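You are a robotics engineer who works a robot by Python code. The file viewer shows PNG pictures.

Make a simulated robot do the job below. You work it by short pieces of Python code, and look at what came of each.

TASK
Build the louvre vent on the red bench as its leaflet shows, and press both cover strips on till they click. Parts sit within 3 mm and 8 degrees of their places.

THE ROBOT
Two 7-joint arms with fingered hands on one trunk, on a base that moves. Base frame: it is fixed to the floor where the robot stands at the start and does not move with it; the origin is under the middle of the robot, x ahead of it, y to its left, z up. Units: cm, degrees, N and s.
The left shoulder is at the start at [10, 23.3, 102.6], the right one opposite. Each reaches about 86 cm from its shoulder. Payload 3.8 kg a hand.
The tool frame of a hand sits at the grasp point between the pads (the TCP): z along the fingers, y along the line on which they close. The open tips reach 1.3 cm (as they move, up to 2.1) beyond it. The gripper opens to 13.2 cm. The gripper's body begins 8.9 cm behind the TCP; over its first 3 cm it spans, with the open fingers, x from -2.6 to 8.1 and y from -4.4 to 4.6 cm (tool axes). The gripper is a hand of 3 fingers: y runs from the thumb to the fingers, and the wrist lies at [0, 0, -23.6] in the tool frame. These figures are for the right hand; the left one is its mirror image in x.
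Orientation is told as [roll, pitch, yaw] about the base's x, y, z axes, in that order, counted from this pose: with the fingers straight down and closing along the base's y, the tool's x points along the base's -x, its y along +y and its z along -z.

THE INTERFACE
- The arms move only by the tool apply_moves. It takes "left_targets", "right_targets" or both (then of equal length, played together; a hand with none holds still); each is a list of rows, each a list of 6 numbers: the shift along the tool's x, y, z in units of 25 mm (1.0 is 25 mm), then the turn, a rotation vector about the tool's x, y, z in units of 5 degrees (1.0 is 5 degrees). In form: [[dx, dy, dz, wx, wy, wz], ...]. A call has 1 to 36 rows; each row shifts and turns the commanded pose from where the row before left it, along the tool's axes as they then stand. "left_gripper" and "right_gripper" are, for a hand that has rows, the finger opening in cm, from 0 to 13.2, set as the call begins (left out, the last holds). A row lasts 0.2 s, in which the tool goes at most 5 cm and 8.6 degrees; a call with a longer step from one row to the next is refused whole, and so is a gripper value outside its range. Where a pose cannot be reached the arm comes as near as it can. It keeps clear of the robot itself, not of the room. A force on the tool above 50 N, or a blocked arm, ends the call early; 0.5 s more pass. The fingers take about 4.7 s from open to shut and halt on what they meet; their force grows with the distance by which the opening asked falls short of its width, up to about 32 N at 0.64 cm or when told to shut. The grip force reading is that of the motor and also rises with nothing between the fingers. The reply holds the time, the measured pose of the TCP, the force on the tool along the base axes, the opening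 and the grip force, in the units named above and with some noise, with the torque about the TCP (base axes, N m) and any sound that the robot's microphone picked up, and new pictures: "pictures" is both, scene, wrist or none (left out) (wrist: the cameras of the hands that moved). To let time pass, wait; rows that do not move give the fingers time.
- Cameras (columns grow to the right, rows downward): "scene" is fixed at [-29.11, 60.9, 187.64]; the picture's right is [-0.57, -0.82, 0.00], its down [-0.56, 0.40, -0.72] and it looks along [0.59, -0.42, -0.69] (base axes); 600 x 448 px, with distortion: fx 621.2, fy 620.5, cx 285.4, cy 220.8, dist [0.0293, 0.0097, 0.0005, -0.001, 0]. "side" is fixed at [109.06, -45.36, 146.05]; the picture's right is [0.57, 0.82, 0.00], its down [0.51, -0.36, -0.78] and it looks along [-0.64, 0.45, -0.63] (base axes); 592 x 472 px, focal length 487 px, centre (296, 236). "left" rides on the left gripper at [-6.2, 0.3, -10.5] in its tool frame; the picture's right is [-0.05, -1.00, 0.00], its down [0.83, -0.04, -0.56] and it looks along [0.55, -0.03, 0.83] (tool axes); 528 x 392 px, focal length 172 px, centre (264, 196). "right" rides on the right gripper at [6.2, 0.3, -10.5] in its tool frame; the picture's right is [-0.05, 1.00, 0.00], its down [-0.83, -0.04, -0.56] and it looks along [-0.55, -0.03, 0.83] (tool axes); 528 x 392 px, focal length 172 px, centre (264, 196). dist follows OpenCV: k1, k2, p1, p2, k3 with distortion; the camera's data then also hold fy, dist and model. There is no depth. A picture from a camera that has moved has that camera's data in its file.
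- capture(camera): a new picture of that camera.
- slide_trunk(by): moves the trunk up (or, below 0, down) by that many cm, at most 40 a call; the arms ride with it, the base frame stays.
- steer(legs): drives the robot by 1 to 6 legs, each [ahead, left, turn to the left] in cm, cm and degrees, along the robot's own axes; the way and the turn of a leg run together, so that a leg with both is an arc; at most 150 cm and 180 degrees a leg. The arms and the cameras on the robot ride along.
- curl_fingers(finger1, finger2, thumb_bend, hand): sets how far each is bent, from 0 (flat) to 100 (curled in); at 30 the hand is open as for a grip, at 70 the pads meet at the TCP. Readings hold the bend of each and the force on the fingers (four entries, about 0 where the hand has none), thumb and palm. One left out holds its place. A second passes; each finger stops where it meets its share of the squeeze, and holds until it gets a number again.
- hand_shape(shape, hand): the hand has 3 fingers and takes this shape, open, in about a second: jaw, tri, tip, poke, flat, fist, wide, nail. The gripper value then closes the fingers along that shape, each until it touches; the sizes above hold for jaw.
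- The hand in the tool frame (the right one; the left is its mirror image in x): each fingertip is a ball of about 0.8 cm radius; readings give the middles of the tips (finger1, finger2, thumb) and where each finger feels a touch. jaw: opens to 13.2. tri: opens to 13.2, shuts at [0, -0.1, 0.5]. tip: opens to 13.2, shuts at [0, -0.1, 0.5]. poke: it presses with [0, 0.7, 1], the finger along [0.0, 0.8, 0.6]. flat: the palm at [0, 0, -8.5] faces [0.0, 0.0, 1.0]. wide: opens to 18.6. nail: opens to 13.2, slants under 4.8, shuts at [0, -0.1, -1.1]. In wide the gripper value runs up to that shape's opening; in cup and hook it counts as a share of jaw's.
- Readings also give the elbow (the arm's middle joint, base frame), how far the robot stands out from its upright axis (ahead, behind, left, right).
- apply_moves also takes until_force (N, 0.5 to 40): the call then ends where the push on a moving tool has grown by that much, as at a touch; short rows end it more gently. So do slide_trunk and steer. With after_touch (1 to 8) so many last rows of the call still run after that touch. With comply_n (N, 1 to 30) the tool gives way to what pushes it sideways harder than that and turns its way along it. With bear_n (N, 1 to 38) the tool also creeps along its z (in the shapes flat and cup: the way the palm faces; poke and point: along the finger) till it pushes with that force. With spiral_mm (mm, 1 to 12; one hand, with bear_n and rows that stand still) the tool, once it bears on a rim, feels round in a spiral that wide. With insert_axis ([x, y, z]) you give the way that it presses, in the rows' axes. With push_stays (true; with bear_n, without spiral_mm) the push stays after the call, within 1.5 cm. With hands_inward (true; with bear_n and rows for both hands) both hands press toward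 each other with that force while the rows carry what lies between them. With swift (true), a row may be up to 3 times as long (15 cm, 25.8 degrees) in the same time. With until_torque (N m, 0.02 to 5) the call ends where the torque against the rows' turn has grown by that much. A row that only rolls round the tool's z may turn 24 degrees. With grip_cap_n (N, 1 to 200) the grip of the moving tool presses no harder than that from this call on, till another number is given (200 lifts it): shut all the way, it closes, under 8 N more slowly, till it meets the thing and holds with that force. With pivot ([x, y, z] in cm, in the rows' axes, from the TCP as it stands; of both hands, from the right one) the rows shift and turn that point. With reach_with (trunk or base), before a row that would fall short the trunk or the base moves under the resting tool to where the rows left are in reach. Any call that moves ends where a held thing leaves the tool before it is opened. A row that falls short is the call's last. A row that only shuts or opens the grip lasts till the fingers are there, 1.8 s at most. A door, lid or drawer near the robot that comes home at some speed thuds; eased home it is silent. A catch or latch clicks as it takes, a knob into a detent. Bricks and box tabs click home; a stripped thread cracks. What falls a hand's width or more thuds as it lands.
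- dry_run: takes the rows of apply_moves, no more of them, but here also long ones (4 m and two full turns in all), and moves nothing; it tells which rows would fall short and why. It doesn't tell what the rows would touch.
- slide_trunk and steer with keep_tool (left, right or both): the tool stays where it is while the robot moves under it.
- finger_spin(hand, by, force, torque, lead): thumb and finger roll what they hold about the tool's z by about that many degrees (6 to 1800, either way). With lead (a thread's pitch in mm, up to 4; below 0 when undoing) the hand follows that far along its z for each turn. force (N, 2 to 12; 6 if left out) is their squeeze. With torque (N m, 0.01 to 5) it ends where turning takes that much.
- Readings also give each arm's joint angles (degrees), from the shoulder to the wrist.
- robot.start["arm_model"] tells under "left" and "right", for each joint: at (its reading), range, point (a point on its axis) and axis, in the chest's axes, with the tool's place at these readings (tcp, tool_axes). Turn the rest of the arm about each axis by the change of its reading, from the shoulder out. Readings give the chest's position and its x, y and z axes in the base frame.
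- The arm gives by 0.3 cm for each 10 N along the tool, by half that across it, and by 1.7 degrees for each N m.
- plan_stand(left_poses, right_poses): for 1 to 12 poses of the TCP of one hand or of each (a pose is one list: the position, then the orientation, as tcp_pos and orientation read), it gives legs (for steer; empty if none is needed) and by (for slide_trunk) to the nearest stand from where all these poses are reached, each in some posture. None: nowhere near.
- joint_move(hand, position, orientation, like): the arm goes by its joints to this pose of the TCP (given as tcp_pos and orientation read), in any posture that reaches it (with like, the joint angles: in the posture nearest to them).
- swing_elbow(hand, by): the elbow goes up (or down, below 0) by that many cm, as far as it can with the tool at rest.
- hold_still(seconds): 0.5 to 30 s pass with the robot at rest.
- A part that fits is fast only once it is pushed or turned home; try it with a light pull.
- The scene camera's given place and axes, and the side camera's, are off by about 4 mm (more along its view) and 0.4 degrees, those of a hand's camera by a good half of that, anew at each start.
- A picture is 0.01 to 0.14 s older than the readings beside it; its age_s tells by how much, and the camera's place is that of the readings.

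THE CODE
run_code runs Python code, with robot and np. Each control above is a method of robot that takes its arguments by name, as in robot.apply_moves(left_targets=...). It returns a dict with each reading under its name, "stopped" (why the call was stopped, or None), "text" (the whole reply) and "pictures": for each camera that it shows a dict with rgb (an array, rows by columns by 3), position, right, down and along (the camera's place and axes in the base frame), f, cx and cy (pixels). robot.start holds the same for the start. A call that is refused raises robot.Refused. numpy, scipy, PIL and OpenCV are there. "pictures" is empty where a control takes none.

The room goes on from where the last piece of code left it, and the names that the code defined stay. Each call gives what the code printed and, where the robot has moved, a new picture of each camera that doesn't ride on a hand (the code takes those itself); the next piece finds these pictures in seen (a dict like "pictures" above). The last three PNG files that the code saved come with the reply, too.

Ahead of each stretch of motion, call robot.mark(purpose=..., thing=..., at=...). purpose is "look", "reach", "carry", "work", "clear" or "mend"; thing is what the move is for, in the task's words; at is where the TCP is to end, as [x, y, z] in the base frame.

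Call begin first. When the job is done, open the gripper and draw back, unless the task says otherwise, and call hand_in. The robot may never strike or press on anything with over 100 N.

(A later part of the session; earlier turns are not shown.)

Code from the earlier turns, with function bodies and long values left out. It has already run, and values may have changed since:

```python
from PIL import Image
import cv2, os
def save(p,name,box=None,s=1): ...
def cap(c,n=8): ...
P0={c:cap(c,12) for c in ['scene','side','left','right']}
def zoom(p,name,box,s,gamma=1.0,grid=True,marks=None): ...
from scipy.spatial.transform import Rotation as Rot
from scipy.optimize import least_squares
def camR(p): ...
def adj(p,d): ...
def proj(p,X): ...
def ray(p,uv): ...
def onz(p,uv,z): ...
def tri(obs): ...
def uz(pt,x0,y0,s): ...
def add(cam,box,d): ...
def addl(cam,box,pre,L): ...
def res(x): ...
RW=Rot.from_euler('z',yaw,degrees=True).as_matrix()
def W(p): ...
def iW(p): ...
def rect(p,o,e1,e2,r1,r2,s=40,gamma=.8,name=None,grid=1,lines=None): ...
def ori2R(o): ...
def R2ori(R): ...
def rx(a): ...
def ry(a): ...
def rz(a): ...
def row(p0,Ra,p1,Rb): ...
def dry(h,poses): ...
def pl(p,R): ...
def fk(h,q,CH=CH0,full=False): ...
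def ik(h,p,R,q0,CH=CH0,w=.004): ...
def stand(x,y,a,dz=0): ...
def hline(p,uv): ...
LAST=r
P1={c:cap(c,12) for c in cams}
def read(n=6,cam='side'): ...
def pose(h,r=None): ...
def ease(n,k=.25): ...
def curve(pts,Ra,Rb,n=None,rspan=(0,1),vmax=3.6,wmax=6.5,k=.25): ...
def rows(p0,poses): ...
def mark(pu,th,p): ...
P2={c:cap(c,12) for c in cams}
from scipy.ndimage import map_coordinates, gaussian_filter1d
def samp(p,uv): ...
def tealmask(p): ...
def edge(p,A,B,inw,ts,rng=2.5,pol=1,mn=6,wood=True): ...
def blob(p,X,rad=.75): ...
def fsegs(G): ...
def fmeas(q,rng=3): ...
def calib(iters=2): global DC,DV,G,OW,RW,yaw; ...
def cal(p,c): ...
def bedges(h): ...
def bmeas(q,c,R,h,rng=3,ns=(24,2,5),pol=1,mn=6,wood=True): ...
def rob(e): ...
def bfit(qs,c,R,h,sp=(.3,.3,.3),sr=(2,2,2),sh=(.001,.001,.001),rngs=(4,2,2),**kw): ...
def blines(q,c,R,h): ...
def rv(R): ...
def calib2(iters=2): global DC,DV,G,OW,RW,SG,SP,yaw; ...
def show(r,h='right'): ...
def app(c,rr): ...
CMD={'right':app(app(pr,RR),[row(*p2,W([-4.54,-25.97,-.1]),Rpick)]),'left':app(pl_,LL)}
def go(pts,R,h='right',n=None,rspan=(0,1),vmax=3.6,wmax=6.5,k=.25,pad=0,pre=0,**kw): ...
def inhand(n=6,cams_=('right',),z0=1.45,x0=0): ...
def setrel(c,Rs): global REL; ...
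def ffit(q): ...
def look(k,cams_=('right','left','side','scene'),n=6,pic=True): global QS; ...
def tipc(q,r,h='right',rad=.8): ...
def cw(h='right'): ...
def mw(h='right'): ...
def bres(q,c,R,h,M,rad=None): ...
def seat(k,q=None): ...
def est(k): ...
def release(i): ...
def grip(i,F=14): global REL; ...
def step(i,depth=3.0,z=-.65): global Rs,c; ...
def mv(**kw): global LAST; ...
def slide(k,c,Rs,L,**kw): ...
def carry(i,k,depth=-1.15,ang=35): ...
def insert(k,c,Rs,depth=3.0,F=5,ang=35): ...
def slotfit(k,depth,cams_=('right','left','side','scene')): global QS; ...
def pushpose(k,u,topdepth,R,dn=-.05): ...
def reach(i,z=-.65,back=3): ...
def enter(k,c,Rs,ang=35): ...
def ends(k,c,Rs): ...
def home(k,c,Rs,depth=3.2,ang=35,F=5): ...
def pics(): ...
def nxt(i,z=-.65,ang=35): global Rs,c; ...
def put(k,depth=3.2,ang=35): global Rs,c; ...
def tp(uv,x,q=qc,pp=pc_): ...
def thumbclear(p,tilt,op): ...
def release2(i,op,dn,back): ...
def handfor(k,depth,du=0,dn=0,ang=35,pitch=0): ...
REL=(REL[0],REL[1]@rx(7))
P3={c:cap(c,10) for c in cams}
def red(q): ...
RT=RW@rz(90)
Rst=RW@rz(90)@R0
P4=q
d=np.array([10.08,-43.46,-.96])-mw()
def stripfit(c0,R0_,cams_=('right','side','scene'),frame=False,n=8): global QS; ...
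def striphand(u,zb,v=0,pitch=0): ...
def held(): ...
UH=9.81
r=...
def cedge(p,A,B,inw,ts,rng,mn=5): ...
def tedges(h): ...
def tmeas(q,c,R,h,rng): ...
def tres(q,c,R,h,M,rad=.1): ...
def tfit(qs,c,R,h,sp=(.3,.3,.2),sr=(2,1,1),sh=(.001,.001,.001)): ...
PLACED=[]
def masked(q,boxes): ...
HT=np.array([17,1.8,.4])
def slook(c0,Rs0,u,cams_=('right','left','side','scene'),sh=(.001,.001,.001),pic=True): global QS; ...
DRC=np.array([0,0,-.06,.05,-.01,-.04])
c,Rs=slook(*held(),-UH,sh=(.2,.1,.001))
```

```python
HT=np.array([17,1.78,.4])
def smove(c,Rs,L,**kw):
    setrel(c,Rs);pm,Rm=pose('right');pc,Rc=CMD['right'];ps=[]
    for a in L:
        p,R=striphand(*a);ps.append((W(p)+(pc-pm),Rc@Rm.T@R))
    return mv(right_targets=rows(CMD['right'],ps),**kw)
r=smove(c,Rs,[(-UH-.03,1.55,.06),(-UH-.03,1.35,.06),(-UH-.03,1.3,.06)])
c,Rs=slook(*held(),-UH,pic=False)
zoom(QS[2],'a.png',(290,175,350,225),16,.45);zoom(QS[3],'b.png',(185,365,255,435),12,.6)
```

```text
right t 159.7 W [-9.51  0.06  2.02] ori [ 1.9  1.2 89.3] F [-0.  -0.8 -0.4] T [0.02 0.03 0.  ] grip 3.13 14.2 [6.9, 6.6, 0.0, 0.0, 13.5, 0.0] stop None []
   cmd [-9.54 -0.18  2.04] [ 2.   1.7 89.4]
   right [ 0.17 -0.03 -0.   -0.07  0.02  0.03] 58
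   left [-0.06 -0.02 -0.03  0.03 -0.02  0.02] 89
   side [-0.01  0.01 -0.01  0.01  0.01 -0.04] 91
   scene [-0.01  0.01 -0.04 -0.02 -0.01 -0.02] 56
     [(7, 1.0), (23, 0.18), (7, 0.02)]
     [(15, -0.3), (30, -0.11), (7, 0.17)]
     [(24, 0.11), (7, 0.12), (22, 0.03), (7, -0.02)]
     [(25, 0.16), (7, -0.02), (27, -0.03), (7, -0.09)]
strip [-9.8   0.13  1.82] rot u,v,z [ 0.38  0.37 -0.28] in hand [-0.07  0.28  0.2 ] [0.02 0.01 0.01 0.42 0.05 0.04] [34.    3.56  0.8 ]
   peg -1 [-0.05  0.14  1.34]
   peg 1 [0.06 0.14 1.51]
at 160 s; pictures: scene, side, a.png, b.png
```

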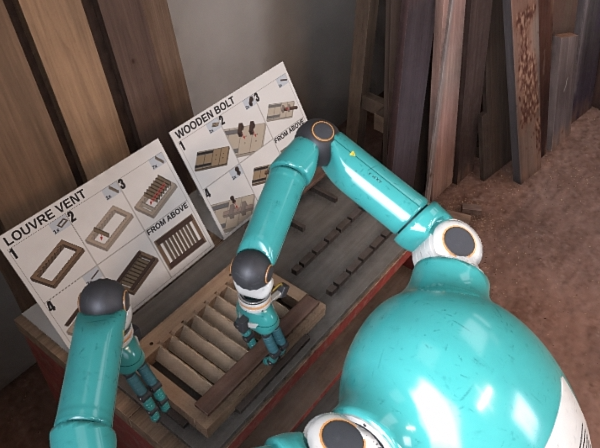

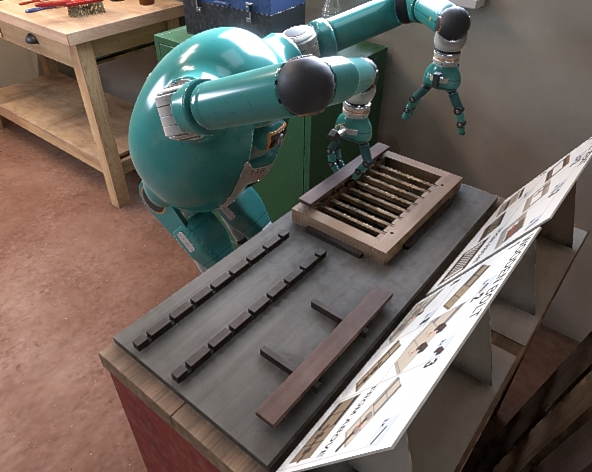

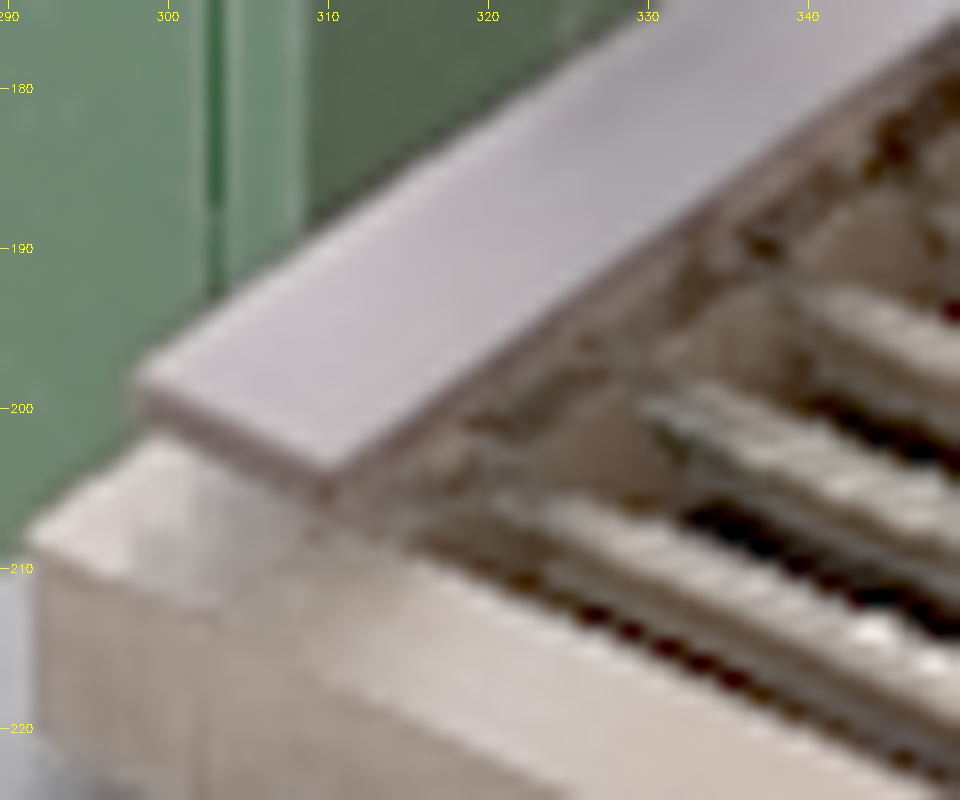

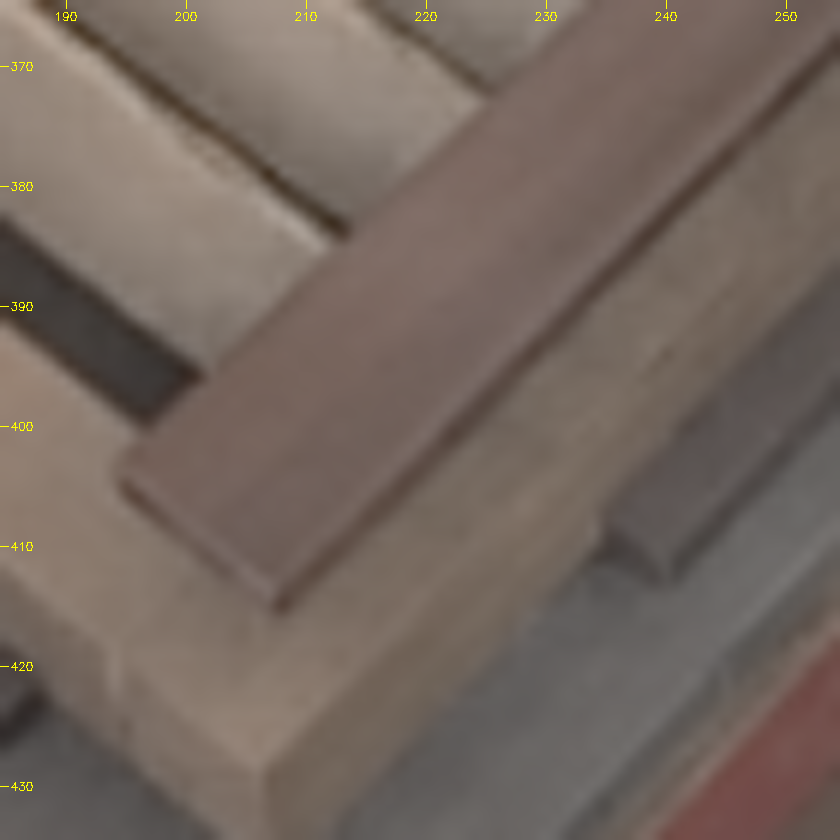

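```python
REL=(np.array([-.04,.23,.25]),REL[1]);c,Rs=held();print(iW(c),RW.T@rv(Rs@RT.T))
r=smove(c,Rs,[(-UH,z,.02) for z in(1.3,1.2,1.05,.9,.75,.6,.45,.3)],until_force=3)
c,Rs=slook(*held(),-UH)
```

```text
[-9.75008111  0.09729389  1.77243821] [ 0.30701199  0.04281932 -0.36535897]
right t 161.6 W [-9.56 -0.18  1.52] ori [ 2.1  1.9 89.8] F [ 0.4  0.8 -0.2] T [ 0.05 -0.    0.02] grip 3.09 14.3 [7.1, 6.8, 0.1, 0.0, 12.7, 0.1] stop stopped in row 7 (right hand): the force on the tool changed by as much as was asked; the commanded pose now lies on the row's line, as far along as the tool got ["stopped in row 7 (right hand): the force on the tool changed by as much as was asked; the commanded pose now lies on the row's line, as far along as the tool got"]
   cmd [-9.6  -0.26  1.52] [ 2.   2.  89.8]
   right [ 0.07  0.07  0.03 -0.03  0.01 -0.04] 54
   left [-0.06 -0.02 -0.03  0.03 -0.02  0.02] 89
   side [-0.01  0.01 -0.01  0.01  0.01 -0.04] 92
   scene [-0.01  0.01 -0.03 -0.02 -0.01 -0.02] 58
     [(25, 0.17), (22, 0.06), (7, -0.12)]
     [(15, -0.27), (28, -0.27), (7, 0.22)]
     [(24, 0.17), (7, 0.08), (22, 0.18), (7, 0.13)]
     [(25, 0.19), (7, 0.15), (27, 0.06), (7, -0.01)]
strip [-9.76 -0.    1.12] rot u,v,z [0.07 0.91 0.21] in hand [-0.19  0.19  0.4 ] [0.02 0.01 0.01 0.45 0.05 0.04] [34.    3.56  0.8 ]
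   peg -1 [0.07 0.   0.7 ]
   peg 1 [-0.02 -0.    0.73]
at 162 s; pictures: scene, side, a.png, b.png, c.png
```

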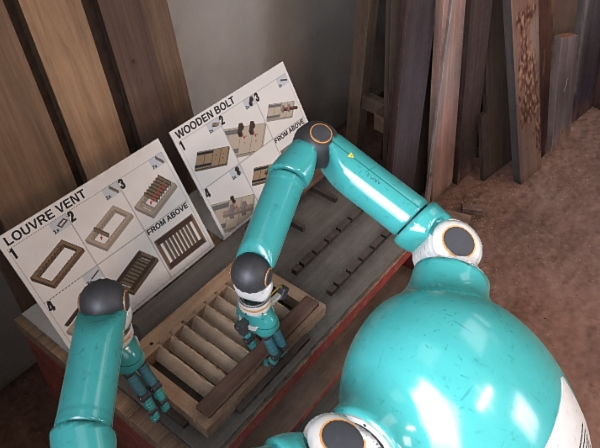

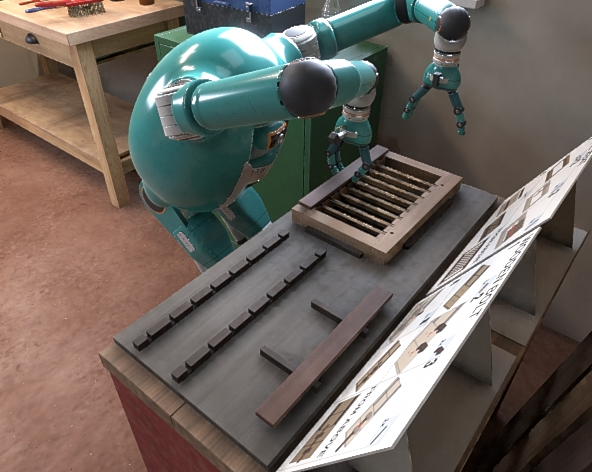

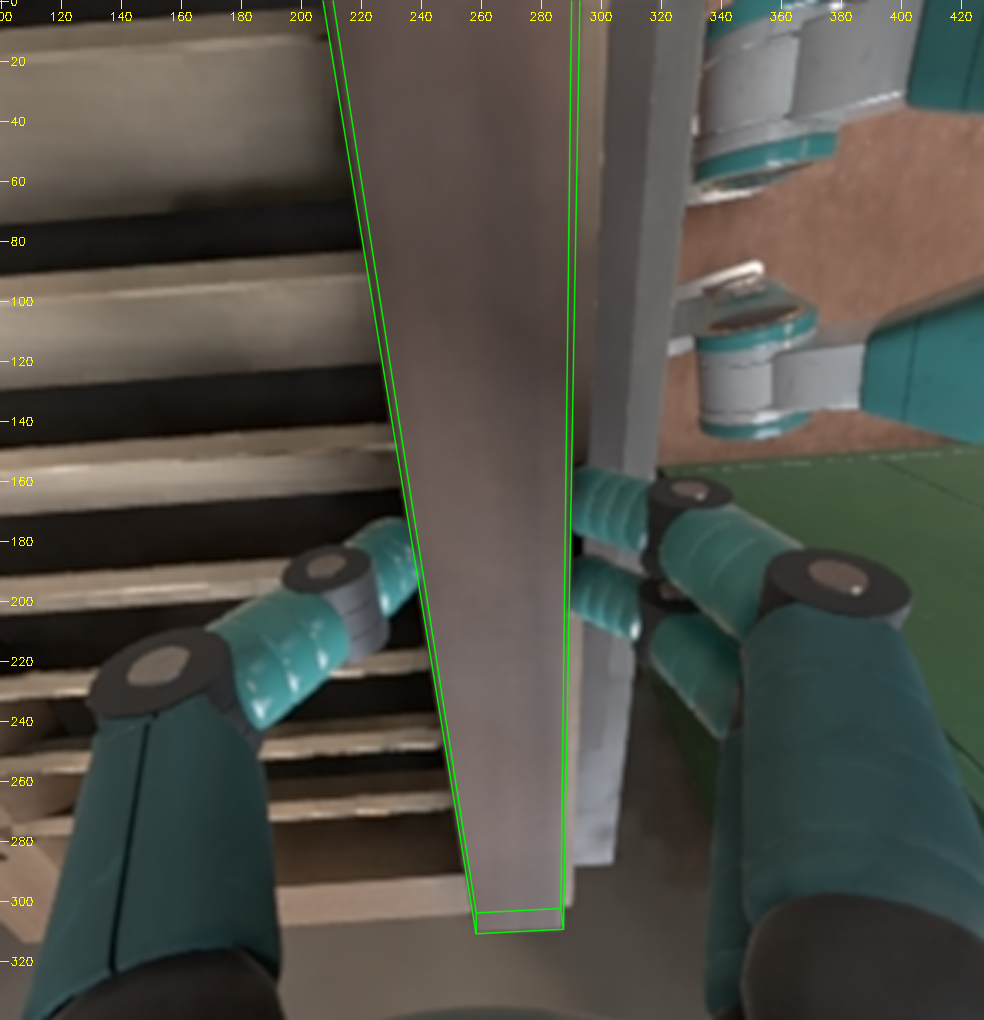

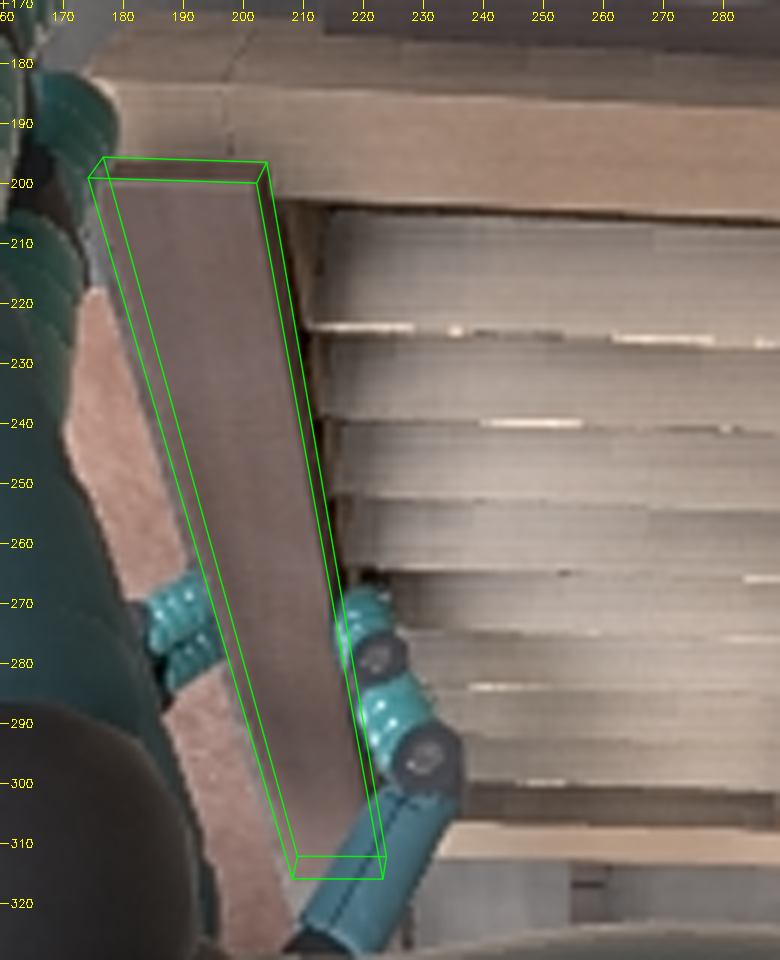

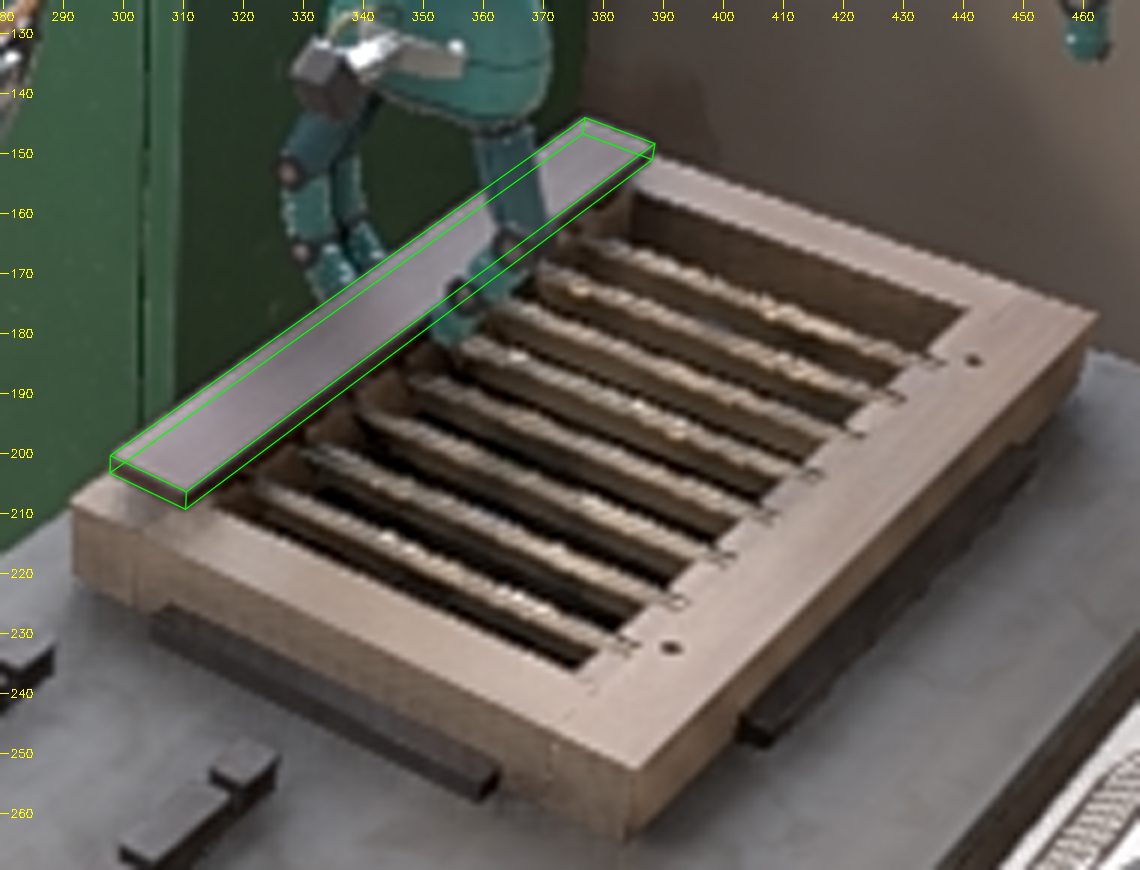

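```python
mark('work','first cover strip',cw()-[0,0,.3])
r=mv(right_targets=[[0]*6]*3,bear_n=9,spiral_mm=2);print(r['right_fingertips'])
c,Rs=slook(*held(),-UH,pic=False)
```

```text
right t 178.3 W [-9.6  -0.06  1.49] ori [ 2.3  1.8 89.7] F [0.4 3.5 2.1] T [ 0.05  0.03 -0.07] grip 3.19 14.4 [7.5, 9.0, 0.0, 0.0, 13.5, 0.0] stop None ['the right tool went since the first touch: [0.08, -0.01, 0.02]']
   cmd [-9.6  -0.26  1.52] [ 2.   2.  89.8]
[[1.23, 2.37, 0.43], [-1.17, 2.34, 0.44], [0.02, -2.49, 0.43]]
   right [ 0.08  0.05  0.04 -0.02  0.02 -0.04] 55
   left [-0.06 -0.02 -0.03  0.03 -0.02  0.02] 89
   side [-0.01  0.01 -0.01  0.01  0.01 -0.04] 92
   scene [-0.01  0.01 -0.03 -0.02 -0.01 -0.01] 56
     [(26, 0.45), (22, -0.35), (7, 0.05)]
     [(15, -0.41), (29, -0.08), (7, 0.04)]
     [(24, 0.15), (7, 0.11), (22, 0.17), (7, 0.09)]
     [(23, 0.05), (7, 0.18), (27, 0.1), (7, 0.08)]
strip [-9.74  0.    1.13] rot u,v,z [ 0.08  0.07 -0.01] in hand [-0.07  0.13  0.36] [0.02 0.01 0.01 0.45 0.05 0.04] [34.    3.56  0.8 ]
   peg -1 [0.07 0.   0.71]
   peg 1 [0.07 0.   0.75]
at 178 s; pictures: scene, side
```

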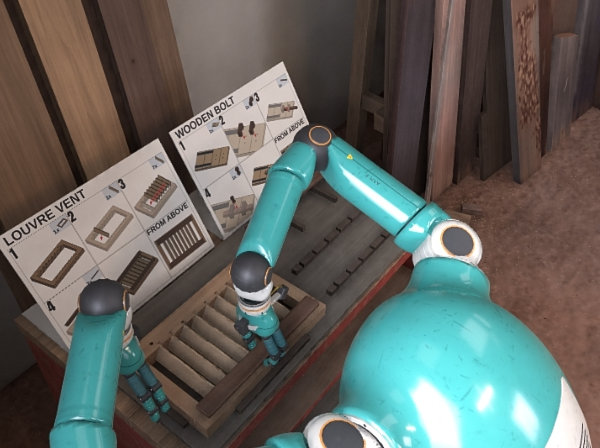

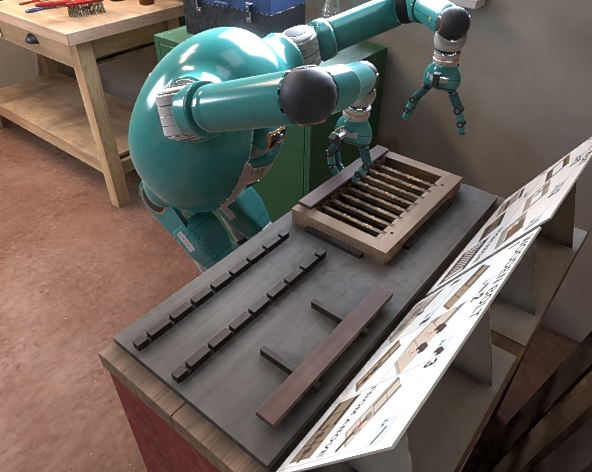

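```python
CMD['right']=(pose('right')[0]+RW@[-.02,-.13,-.05],CMD['right'][1])
p=cw();mark('clear','first cover strip',p+[0,0,2.4])
r=go([p+[0,0,2.4]],Rst,n=3,pre=3,right_gripper=4.8)
PLACED=[]
def sl2(u,zs=(.72,.72),pic=False):
    R=RW@rx(np.degrees((zs[1]-zs[0])/24))@rz(90)
    return slook(W([u,0,np.mean(zs)+.4]),R,u,pic=pic)
c,Rs=sl2(-UH)
mark('work','first cover strip',[-UH+.4,12,1.9])
r=go([[-UH+.4,11.9,4.3],[-UH+.4,11.9,3.2]],Rst,n=9,right_gripper=0,grip_cap_n=200);print(r['right_fingertips'])
```

```text
right t 181.2 W [-9.51 -0.38  3.56] ori [-0.1 -0.1 90.1] F [-0.3 -0.5 -0.5] T [-0.   -0.05 -0.03] grip 4.8 0.1 [0.0, 0.0, 0.1, 0.1, 0.0, 0.0] stop None []
   cmd [-9.62 -0.19  3.84] [ 0.  0. 90.]
   right [ 0.05 -0.01  0.04 -0.05 -0.    0.02] 58
   left [-0.06 -0.03 -0.03  0.02 -0.02  0.02] 87
   side [-0.01  0.01 -0.01  0.01  0.01 -0.04] 93
   scene [-0.01  0.01 -0.03 -0.02 -0.01  0.  ] 55
     [(29, 0.33), (28, -0.03), (7, 0.28)]
     [(21, -0.26), (5, 0.47), (36, -0.18), (7, 0.23)]
     [(28, 0.21), (7, 0.05), (26, 0.01), (7, -0.02)]
     [(28, -0.01), (7, 0.22), (27, 0.05), (7, -0.08)]
strip [-9.78  0.03  0.71] rot u,v,z [ 0.04 -0.81 -0.01] in hand [-0.41  0.27  2.84] [0.02 0.01 0.01 0.44 0.05 0.04] [34.    3.56  0.8 ]
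   peg -1 [0.04 0.03 0.3 ]
   peg 1 [0.05 0.03 0.32]
right t 183.5 W [-9.35 11.75  2.96] ori [-0.1 -0.1 90.2] F [1.1 0.6 0. ] T [-0.01 -0.02  0.  ] grip 0.0 17.9 [0.1, 0.1, 0.1, 0.1, 0.0, 0.1] stop None []
   cmd [-9.41 11.9   3.2 ] [ 0.  0. 90.]
[[1.26, 0.09, 0.44], [-1.22, 0.05, 0.44], [0.11, -0.19, 0.2]]
at 183 s; pictures: scene, side
```

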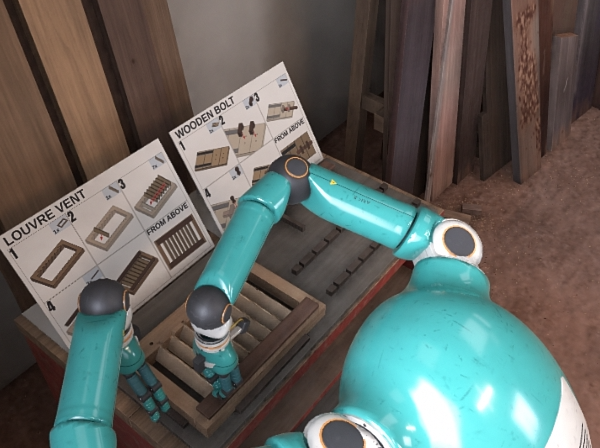

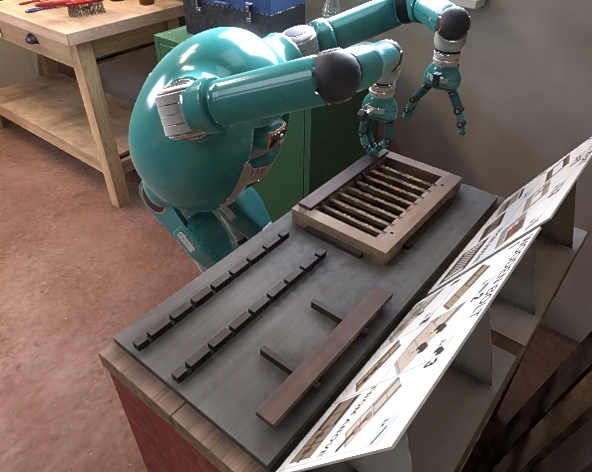

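```python
r=go([[-UH+.1,12.1,2.8]],Rst,n=2,pad=3,bear_n=28);print(r['right_fingertips'],[l for l in LAST['text'].split('\n') if 'touch' in l])
c,Rs=sl2(-UH,(.3,.05))
```

```text
right t 184.8 W [-9.92 11.92  2.01] ori [-0.2 -0.2 90.2] F [-3.6 -4.6 24.1] T [-0.12 -0.02 -0.02] grip 0.0 32.3 [0.0, 0.0, 0.1, 0.1, 0.0, 0.0] stop None ['heard: snap']
   cmd [-9.71 12.1   2.8 ] [ 0.  0. 90.]
[[1.19, -0.26, 0.14], [-1.21, -0.3, 0.04], [-0.01, 0.19, -0.07]] []
   right [ 0.09  0.03  0.05 -0.04  0.04 -0.01] 21
   left [-0.14 -0.01  0.04  0.06 -0.07 -0.02] 94
   side [-0.01  0.02 -0.01  0.01  0.01 -0.05] 92
   scene [-0.01  0.01 -0.04 -0.01 -0.01 -0.03] 49
     [(11, 0.36), (9, -0.48), (7, -0.07)]
     [(25, -0.4), (7, 0.07), (11, -0.22), (7, 0.19)]
     [(31, 0.05), (7, 0.12), (29, 0.16), (2, 0.38)]
     [(24, 0.02), (7, 0.2), (29, 0.1), (7, 1.28)]
strip [-9.78  0.01  0.57] rot u,v,z [-0.23 -0.65 -0.2 ] in hand [11.91 -0.08  1.39] [0.02 0.01 0.01 0.46 0.05 0.05] [34.    3.56  0.8 ]
   peg -1 [-0.    0.    0.22]
   peg 1 [0.09 0.   0.12]
at 185 s; pictures: scene, side
```

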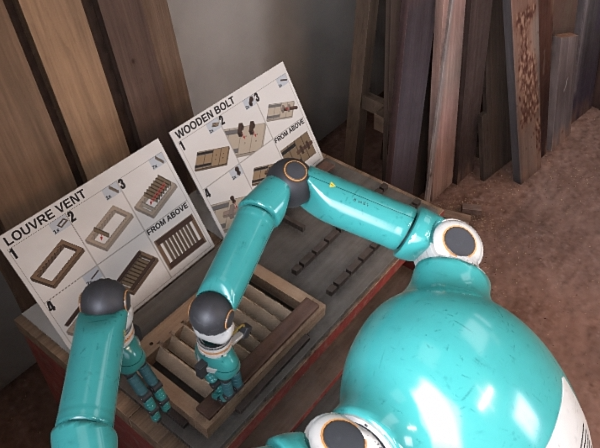

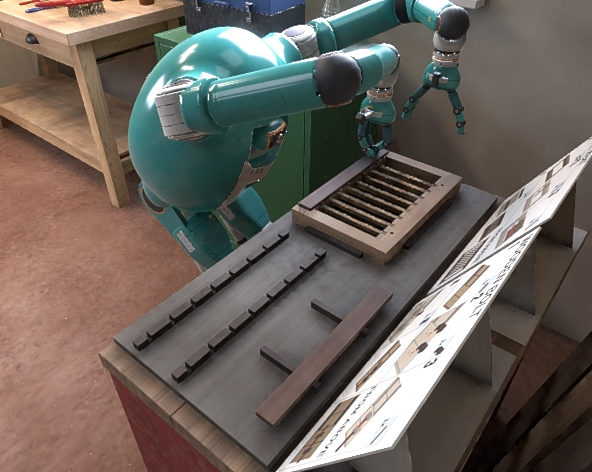

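```python
def sync(): 
    p=cw();p[2]=mw()[2];CMD['right']=(W(p),CMD['right'][1])
sync();mark('work','first cover strip',[-UH,-12,2.0])
r=go([[-UH+.1,12,4.6],[-UH+.1,-12,4.8],[-UH+.1,-12,3.6]],Rst,k=.3)
CMD['right']=(pose('right')[0],CMD['right'][1])
r=go([[-UH+.1,-12,2.8]],Rst,n=2,pad=4,bear_n=28)
c,Rs=sl2(-UH,(.05,.05))
```

```text
right t 187.5 W [ -9.57 -12.21   2.33] ori [-0.1 -0.1 90.2] F [1.  0.9 0.8] T [0.   0.   0.01] grip 0.0 2.7 [0.0, 0.1, 0.0, 0.0, 0.0, 0.1] stop None []
   cmd [ -9.71 -12.     3.6 ] [ 0.  0. 90.]
right t 188.8 W [ -9.9  -12.09   2.12] ori [-0.5  0.  90.1] F [-4.1 -7.3 27.3] T [-0.17 -0.03 -0.08] grip 0.49 3.0 [22.1, 0.1, 0.0, 0.1, 0.0, 0.0] stop None []
   cmd [ -9.71 -12.     2.8 ] [ 0.  0. 90.]
   right [ 0.12  0.04  0.   -0.02  0.   -0.  ] 94
   left [-0.15 -0.02  0.04  0.07 -0.09 -0.03] 94
   side [-0.01  0.01 -0.01  0.01 -0.   -0.05] 90
   scene [-0.    0.01 -0.05 -0.01  0.   -0.01] 63
     [(32, 0.29), (7, 0.3), (29, -0.55), (7, 0.2)]
     [(30, -0.39), (29, 0.06), (7, 0.65)]
     [(33, 0.12), (7, -0.02), (22, 0.39), (7, 0.13)]
     [(29, -0.24), (29, 0.26), (7, 0.08)]
strip [-9.74 -0.03  0.59] rot u,v,z [ 0.05 -2.37  0.24] in hand [-12.06  -0.17   1.53] [0.01 0.01 0.01 0.44 0.06 0.03] [34.    3.56  0.8 ]
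   peg -1 [ 0.17 -0.03  0.18]
   peg 1 [ 0.07 -0.03  0.2 ]
at 189 s; pictures: scene, side
```

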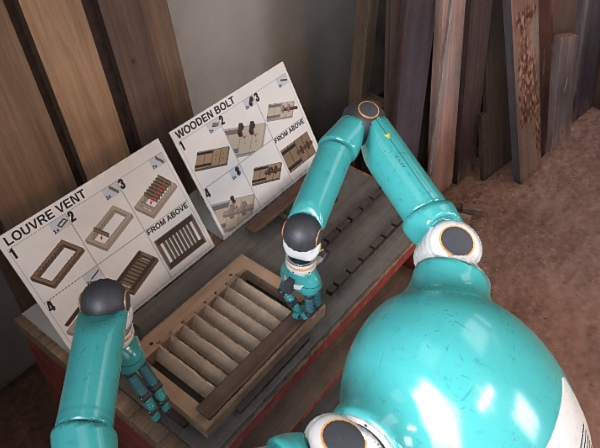

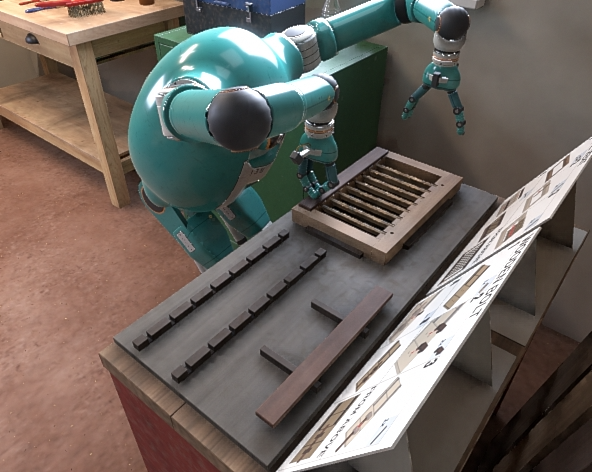

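```python
print(LAST['right_fingertips'],[l for l in LAST['text'].split('\n') if 'touch' in l])
def side_views(u,QS):
    s=-np.sign(u);ims=[]
    ims.append(rect(QS[1],[u+s*1.78,0,0],[0,1,0],[0,0,-1],(-18,18),(-2,1),33,.6,lines=[[(v,z),(v+.7,z)] for v in range(-17,17,4) for z in(0,-1)]))
    ims.append(rect(QS[2],[u+1.78,0,0],[0,1,0],[0,0,-1],(-18,18),(-2,1),33,.6,lines=[[(v,z),(v+.7,z)] for v in range(-17,17,4) for z in(0,-1)]))
    ims.append(rect(QS[3],[u-1.78,0,0],[0,1,0],[0,0,-1],(-18,18),(-2,1),33,.6,lines=[[(v,z),(v+.7,z)] for v in range(-17,17,4) for z in(0,-1)]))
    Image.fromarray(np.vstack([cv2.resize(i,None,fx=1,fy=2.5) for i in ims])).save('a.png')
    a=rect(QS[1],[u,17,0],[1,0,0],[0,0,-1],(-3,3),(-2,1),100,.6,lines=[[(v,z),(v+.3,z)] for v in(-1.78,1.48) for z in(0,-1)])
    b=rect(QS[2],[u,-17,0],[1,0,0],[0,0,-1],(-3,3),(-2,1),100,.6,lines=[[(v,z),(v+.3,z)] for v in(-1.78,1.48) for z in(0,-1)])
    Image.fromarray(np.hstack([a,b])).save('b.png')
def heights(u,QS):
    c,R,h,sd=tfit(QS,W([u,0,.55]),RT,HT,sp=(.01,.01,.3),sr=(.3,1,.02))
    print('top z at pegs',[round(iW(c+R@[s*12,0,.4])[2],2) for s in(-1,1)])
side_views(-UH,QS);heights(-UH,QS[1:]);heights(-UH,QS[1:2]);heights(-UH,QS[2:3]);heights(-UH,QS[3:])
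zoom(QS[0],'c.png',(100,0,428,340),3,.8)
```

```text
[[1.2, -0.11, 0.16], [-1.18, -0.11, 0.09], [-0.01, -0.48, -0.1]] ['right_touch: [[0.96, -0.28, 0.76], -, -]']
     [(30, -0.3), (29, -0.38), (7, 0.45)]
     [(32, 0.08), (7, -0.02), (22, 0.15), (7, 0.11)]
     [(29, 0.2), (29, 0.11), (7, -0.02)]
top z at pegs [np.float64(0.95), np.float64(0.99)]
     [(29, -0.4), (29, -0.26), (7, 0.05)]
top z at pegs [np.float64(0.97), np.float64(0.92)]
     [(32, 0.07), (7, -0.08), (22, 0.06), (7, -0.01)]
top z at pegs [np.float64(0.95), np.float64(1.03)]
     [(29, 0.19), (29, 0.14), (7, -0.07)]
top z at pegs [np.float64(1.02), np.float64(0.96)]
at 189 s; pictures: a.png, b.png, c.png
```

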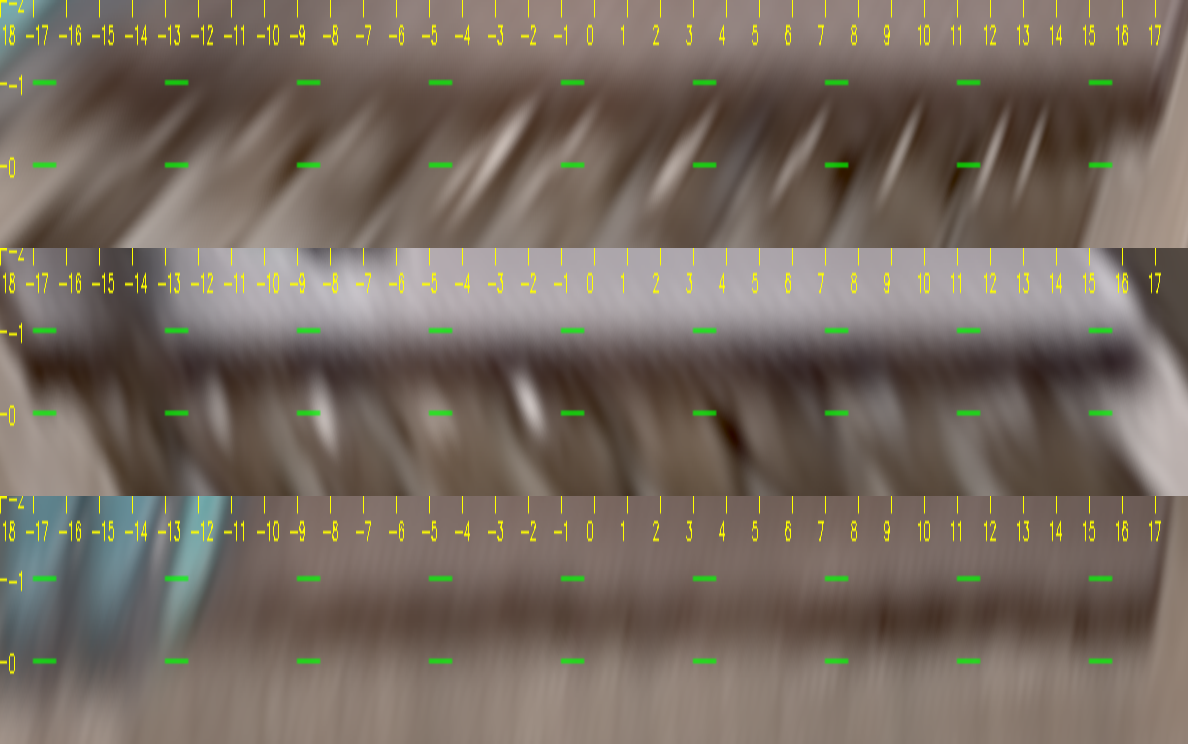

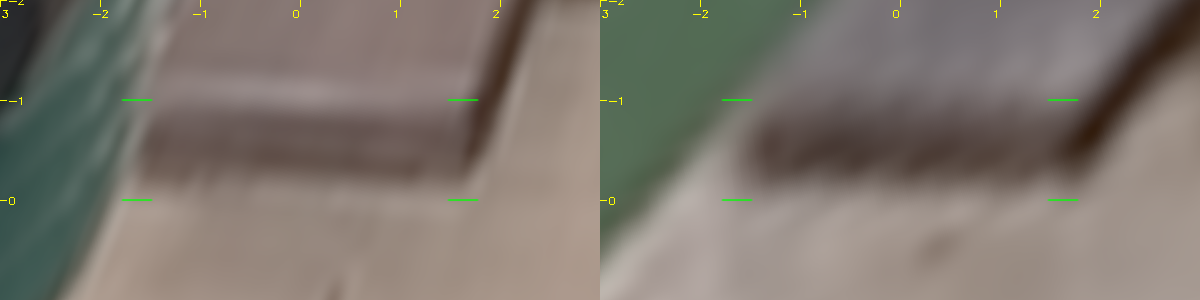

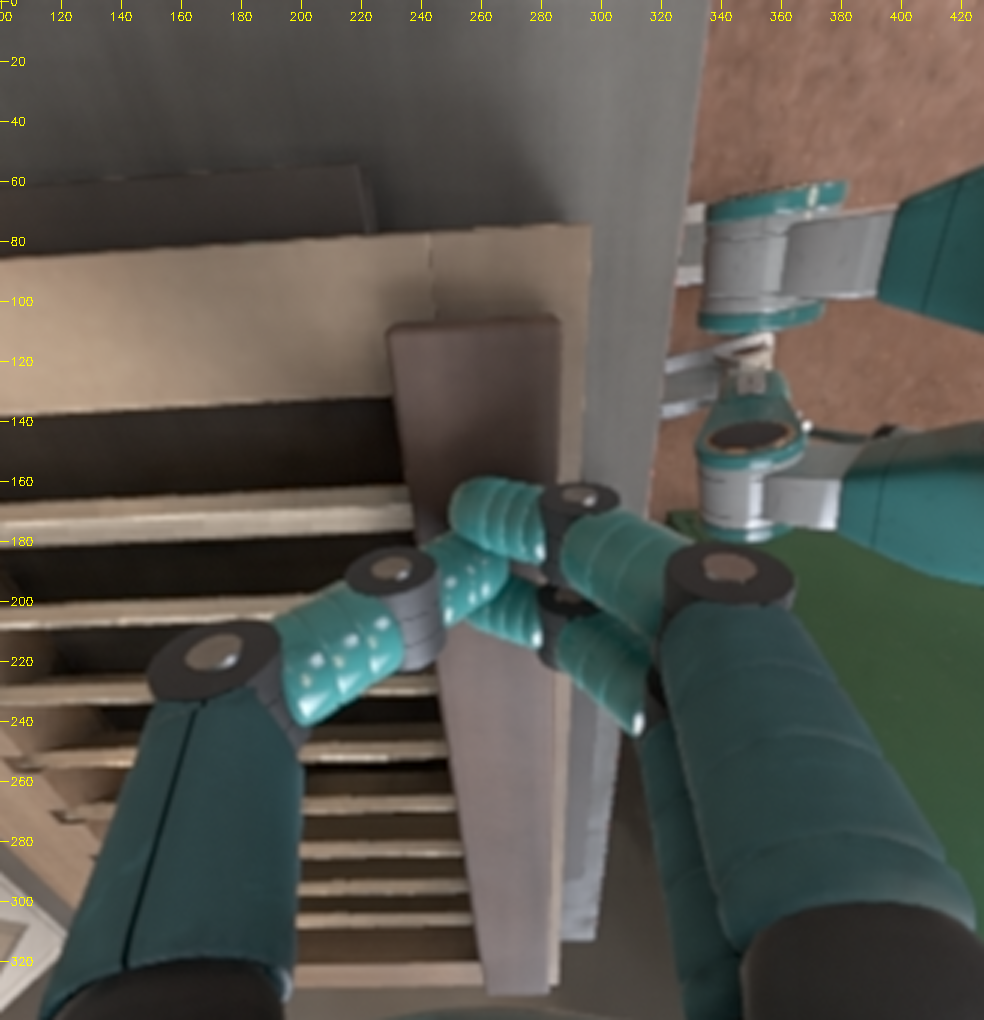

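```python
qq=[cal(P3['side'],'side'),cal(P3['scene'],'scene'),cal(P0['left'],'left'),cal(P1['left'],'left'),cal(P2['right'],'right'),P4]
c,R,h,sd=tfit(qq,W([10.06,-43.46,-1.34]),RT,HT,sr=(.2,.2,1),sh=(.2,.1,.001));print('strip on rests top',iW(c)+[0,0,.4],2*h)
zt=iW(c)[2]+.4;c0=iW(c)
ims=[]
for q in(cal(P2['right'],'right'),cal(P0['right'],'right'),cal(P3['right'],'right')):
    ims.append(rect(q,[c0[0]-1.78,0,zt],[0,1,0],[0,0,-1],(-39,-25),(-1,2.5),80,.7,lines=[[(v,z),(v+.3,z)] for v in range(-39,-25,3) for z in(0,1)]))
Image.fromarray(np.vstack(ims)).save('a.png')
ims=[]
for q,v in((cal(P1['left'],'left'),17),(cal(P2['left'],'left'),17),(cal(P3['side'],'side'),-17)):
    ims.append(rect(q,[c0[0],c0[1]+v,zt],[1,0,0],[0,0,-1],(-2.5,2.5),(-1,2),80,.7,lines=[[(v,z),(v+.3,z)] for v in(-1.78,1.48) for z in(0,1)]))
Image.fromarray(np.hstack(ims)).save('b.png')
ims=[rect(q,[0,0,-1.85],[0,1,0],[1,0,0],(-53,-34),(6,21),30,.7) for q in(QS[2],QS[3],P4,cal(P0['left'],'left'))]
Image.fromarray(np.vstack([np.hstack(ims[:2]),np.hstack(ims[2:])])).save('c.png')
```

```text
[(36, 0.06), (7, -0.06), (31, -0.17), (7, -0.05)]
     [(30, 0.04), (7, -0.07), (28, 0.64)]
     [(4, -0.28), (20, 0.06), (7, -0.6)]
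     [(4, 0.23), (8, -0.33), (7, -0.0)]
     [(24, 0.45), (7, 0.14), (26, 0.13), (7, 0.39)]
     [(28, -0.19), (27, -0.14), (7, 0.14)]
strip on rests top [ 10.02273635 -43.45850056  -0.95749684] [33.97963108  3.56353249  0.79999913]
at 189 s; pictures: a.png, b.png, c.png
```

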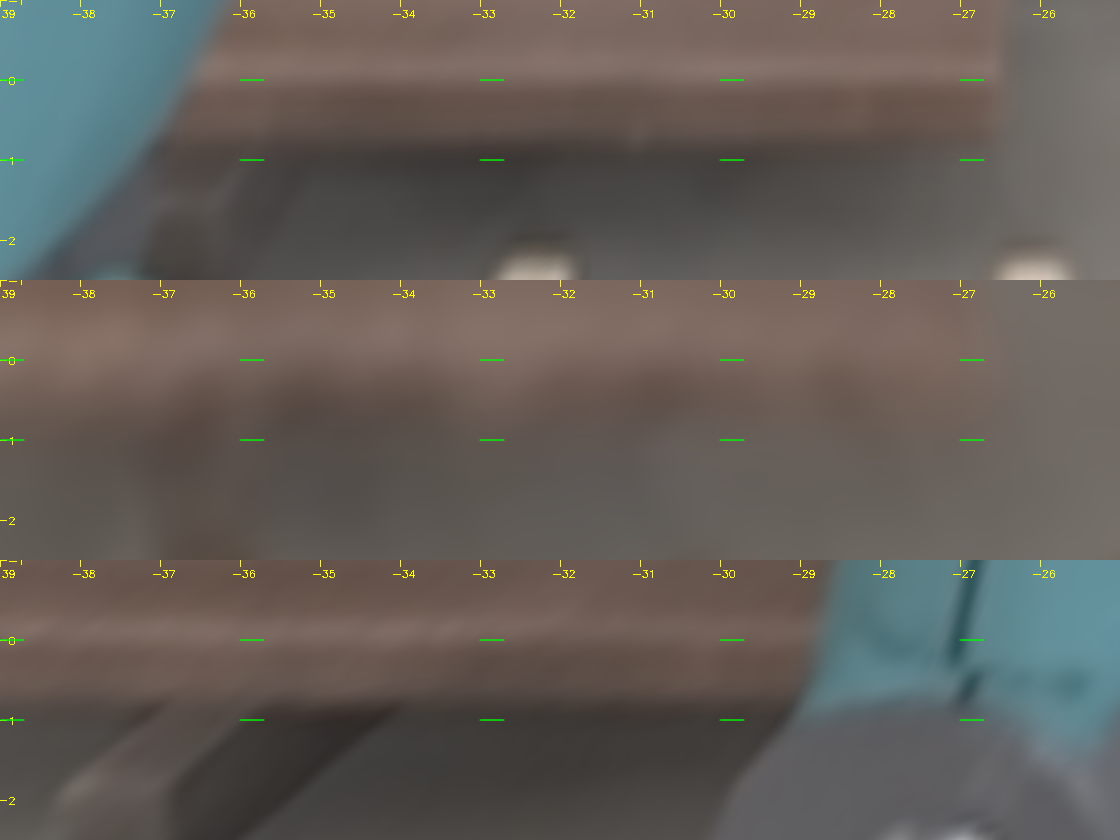

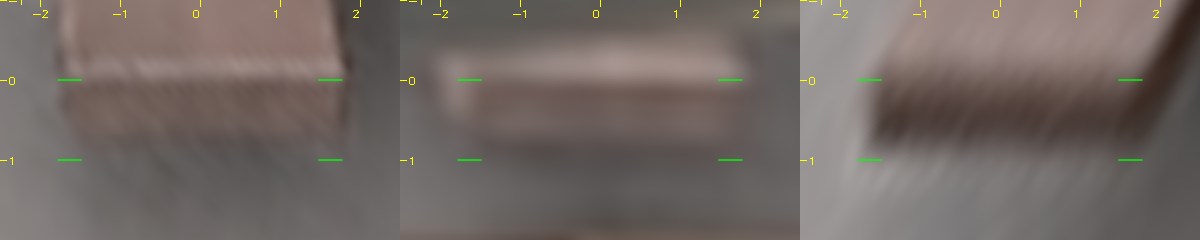

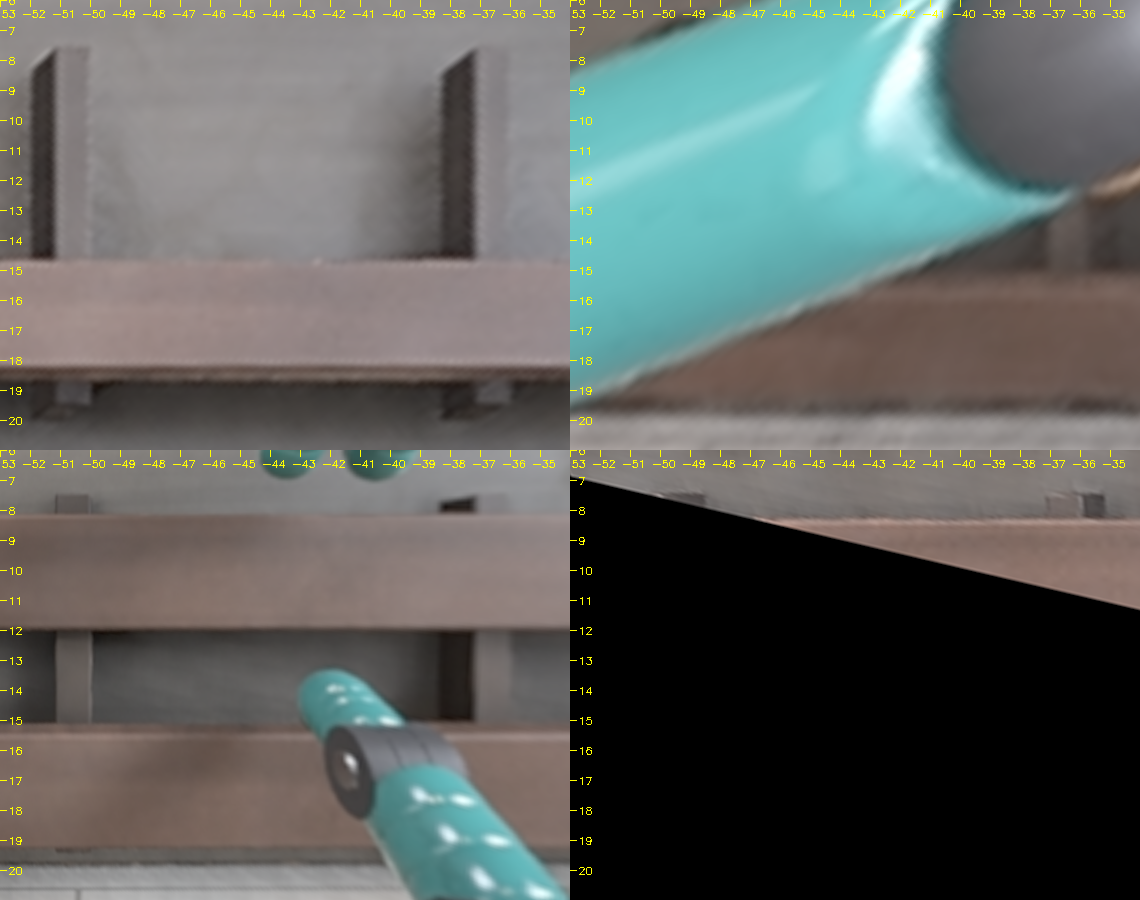

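```python
c1,R1_,h,sd=tfit([cal(P3['side'],'side'),cal(P1['scene'],'scene'),cal(P2['right'],'right'),P4],W([16.82,-43.46,-1.36]),RT,HT,sr=(.2,.2,1));print(iW(c1),rv(R1_@RT.T))
t1=iW(c1)
CMD['right']=(W([-9.71,-12,1.1]),Rst)
mark('reach','second cover strip',[t1[0],t1[1],-.9])
r=go([[-9.7,-12.5,6],[t1[0],t1[1],7],[t1[0],t1[1],2.0]],Rst,k=.25,pad=1,right_gripper=5.0)
QS=[]
for cn in('right','left','side','scene'):
    q=cal(cap(cn,8),cn)
    QS.append(q if cn=='right' else adj(q,ffit(masked(q,[(W([-UH,0,.55]),RT)]))[1]))
heights(-UH,QS[1:])
c,R,h,sd=tfit([QS[0],QS[2],QS[3]],c1,RT,HT,sr=(.2,.2,1));print(iW(c),rv(R@RT.T))
zoom(QS[0],'a.png',(0,0,528,392),2,.8,marks=blines(QS[0],c,R,HT))
```

```text
[(36, -0.2), (7, -0.13), (35, -0.03), (5, -0.35)]
     [(23, 0.1), (16, 0.39), (7, -0.15)]
     [(21, 0.02), (7, -0.18), (23, 0.19), (7, -0.01)]
     [(22, 0.13), (23, -0.01), (7, -0.15)]
[ 16.82829825 -43.47082593  -1.35258123] [ 0.0866246  -0.34813762  0.00566239]
right t 192.6 W [ 16.79 -43.51   2.01] ori [ 0.  -0.2 90.3] F [ 1.   0.4 -0.7] T [ 0.    0.   -0.01] grip 5.15 0.1 [0.0, 0.1, 0.0, 0.0, 0.0, 0.1] stop None []
   cmd [ 16.83 -43.47   2.  ] [ 0.  0. 90.]
     [(36, -0.33), (7, 0.11), (36, -0.39), (7, 0.34)]
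     [(26, 0.15), (24, 0.07), (7, 0.18)]
     [(36, -0.03), (7, 0.16), (36, 0.1), (7, -0.09)]
top z at pegs [np.float64(1.0), np.float64(0.99)]
     [(28, -0.2), (26, -0.36), (4, -0.22)]
     [(26, -0.59), (7, -0.03), (27, -0.04), (6, -0.14)]
     [(27, 0.22), (3, -0.51), (25, 1.11), (7, -0.07)]
[ 16.89407565 -43.46918093  -1.32829929] [-0.23214023 -0.20087537  0.17076105]
at 193 s; pictures: scene, side, a.png
```

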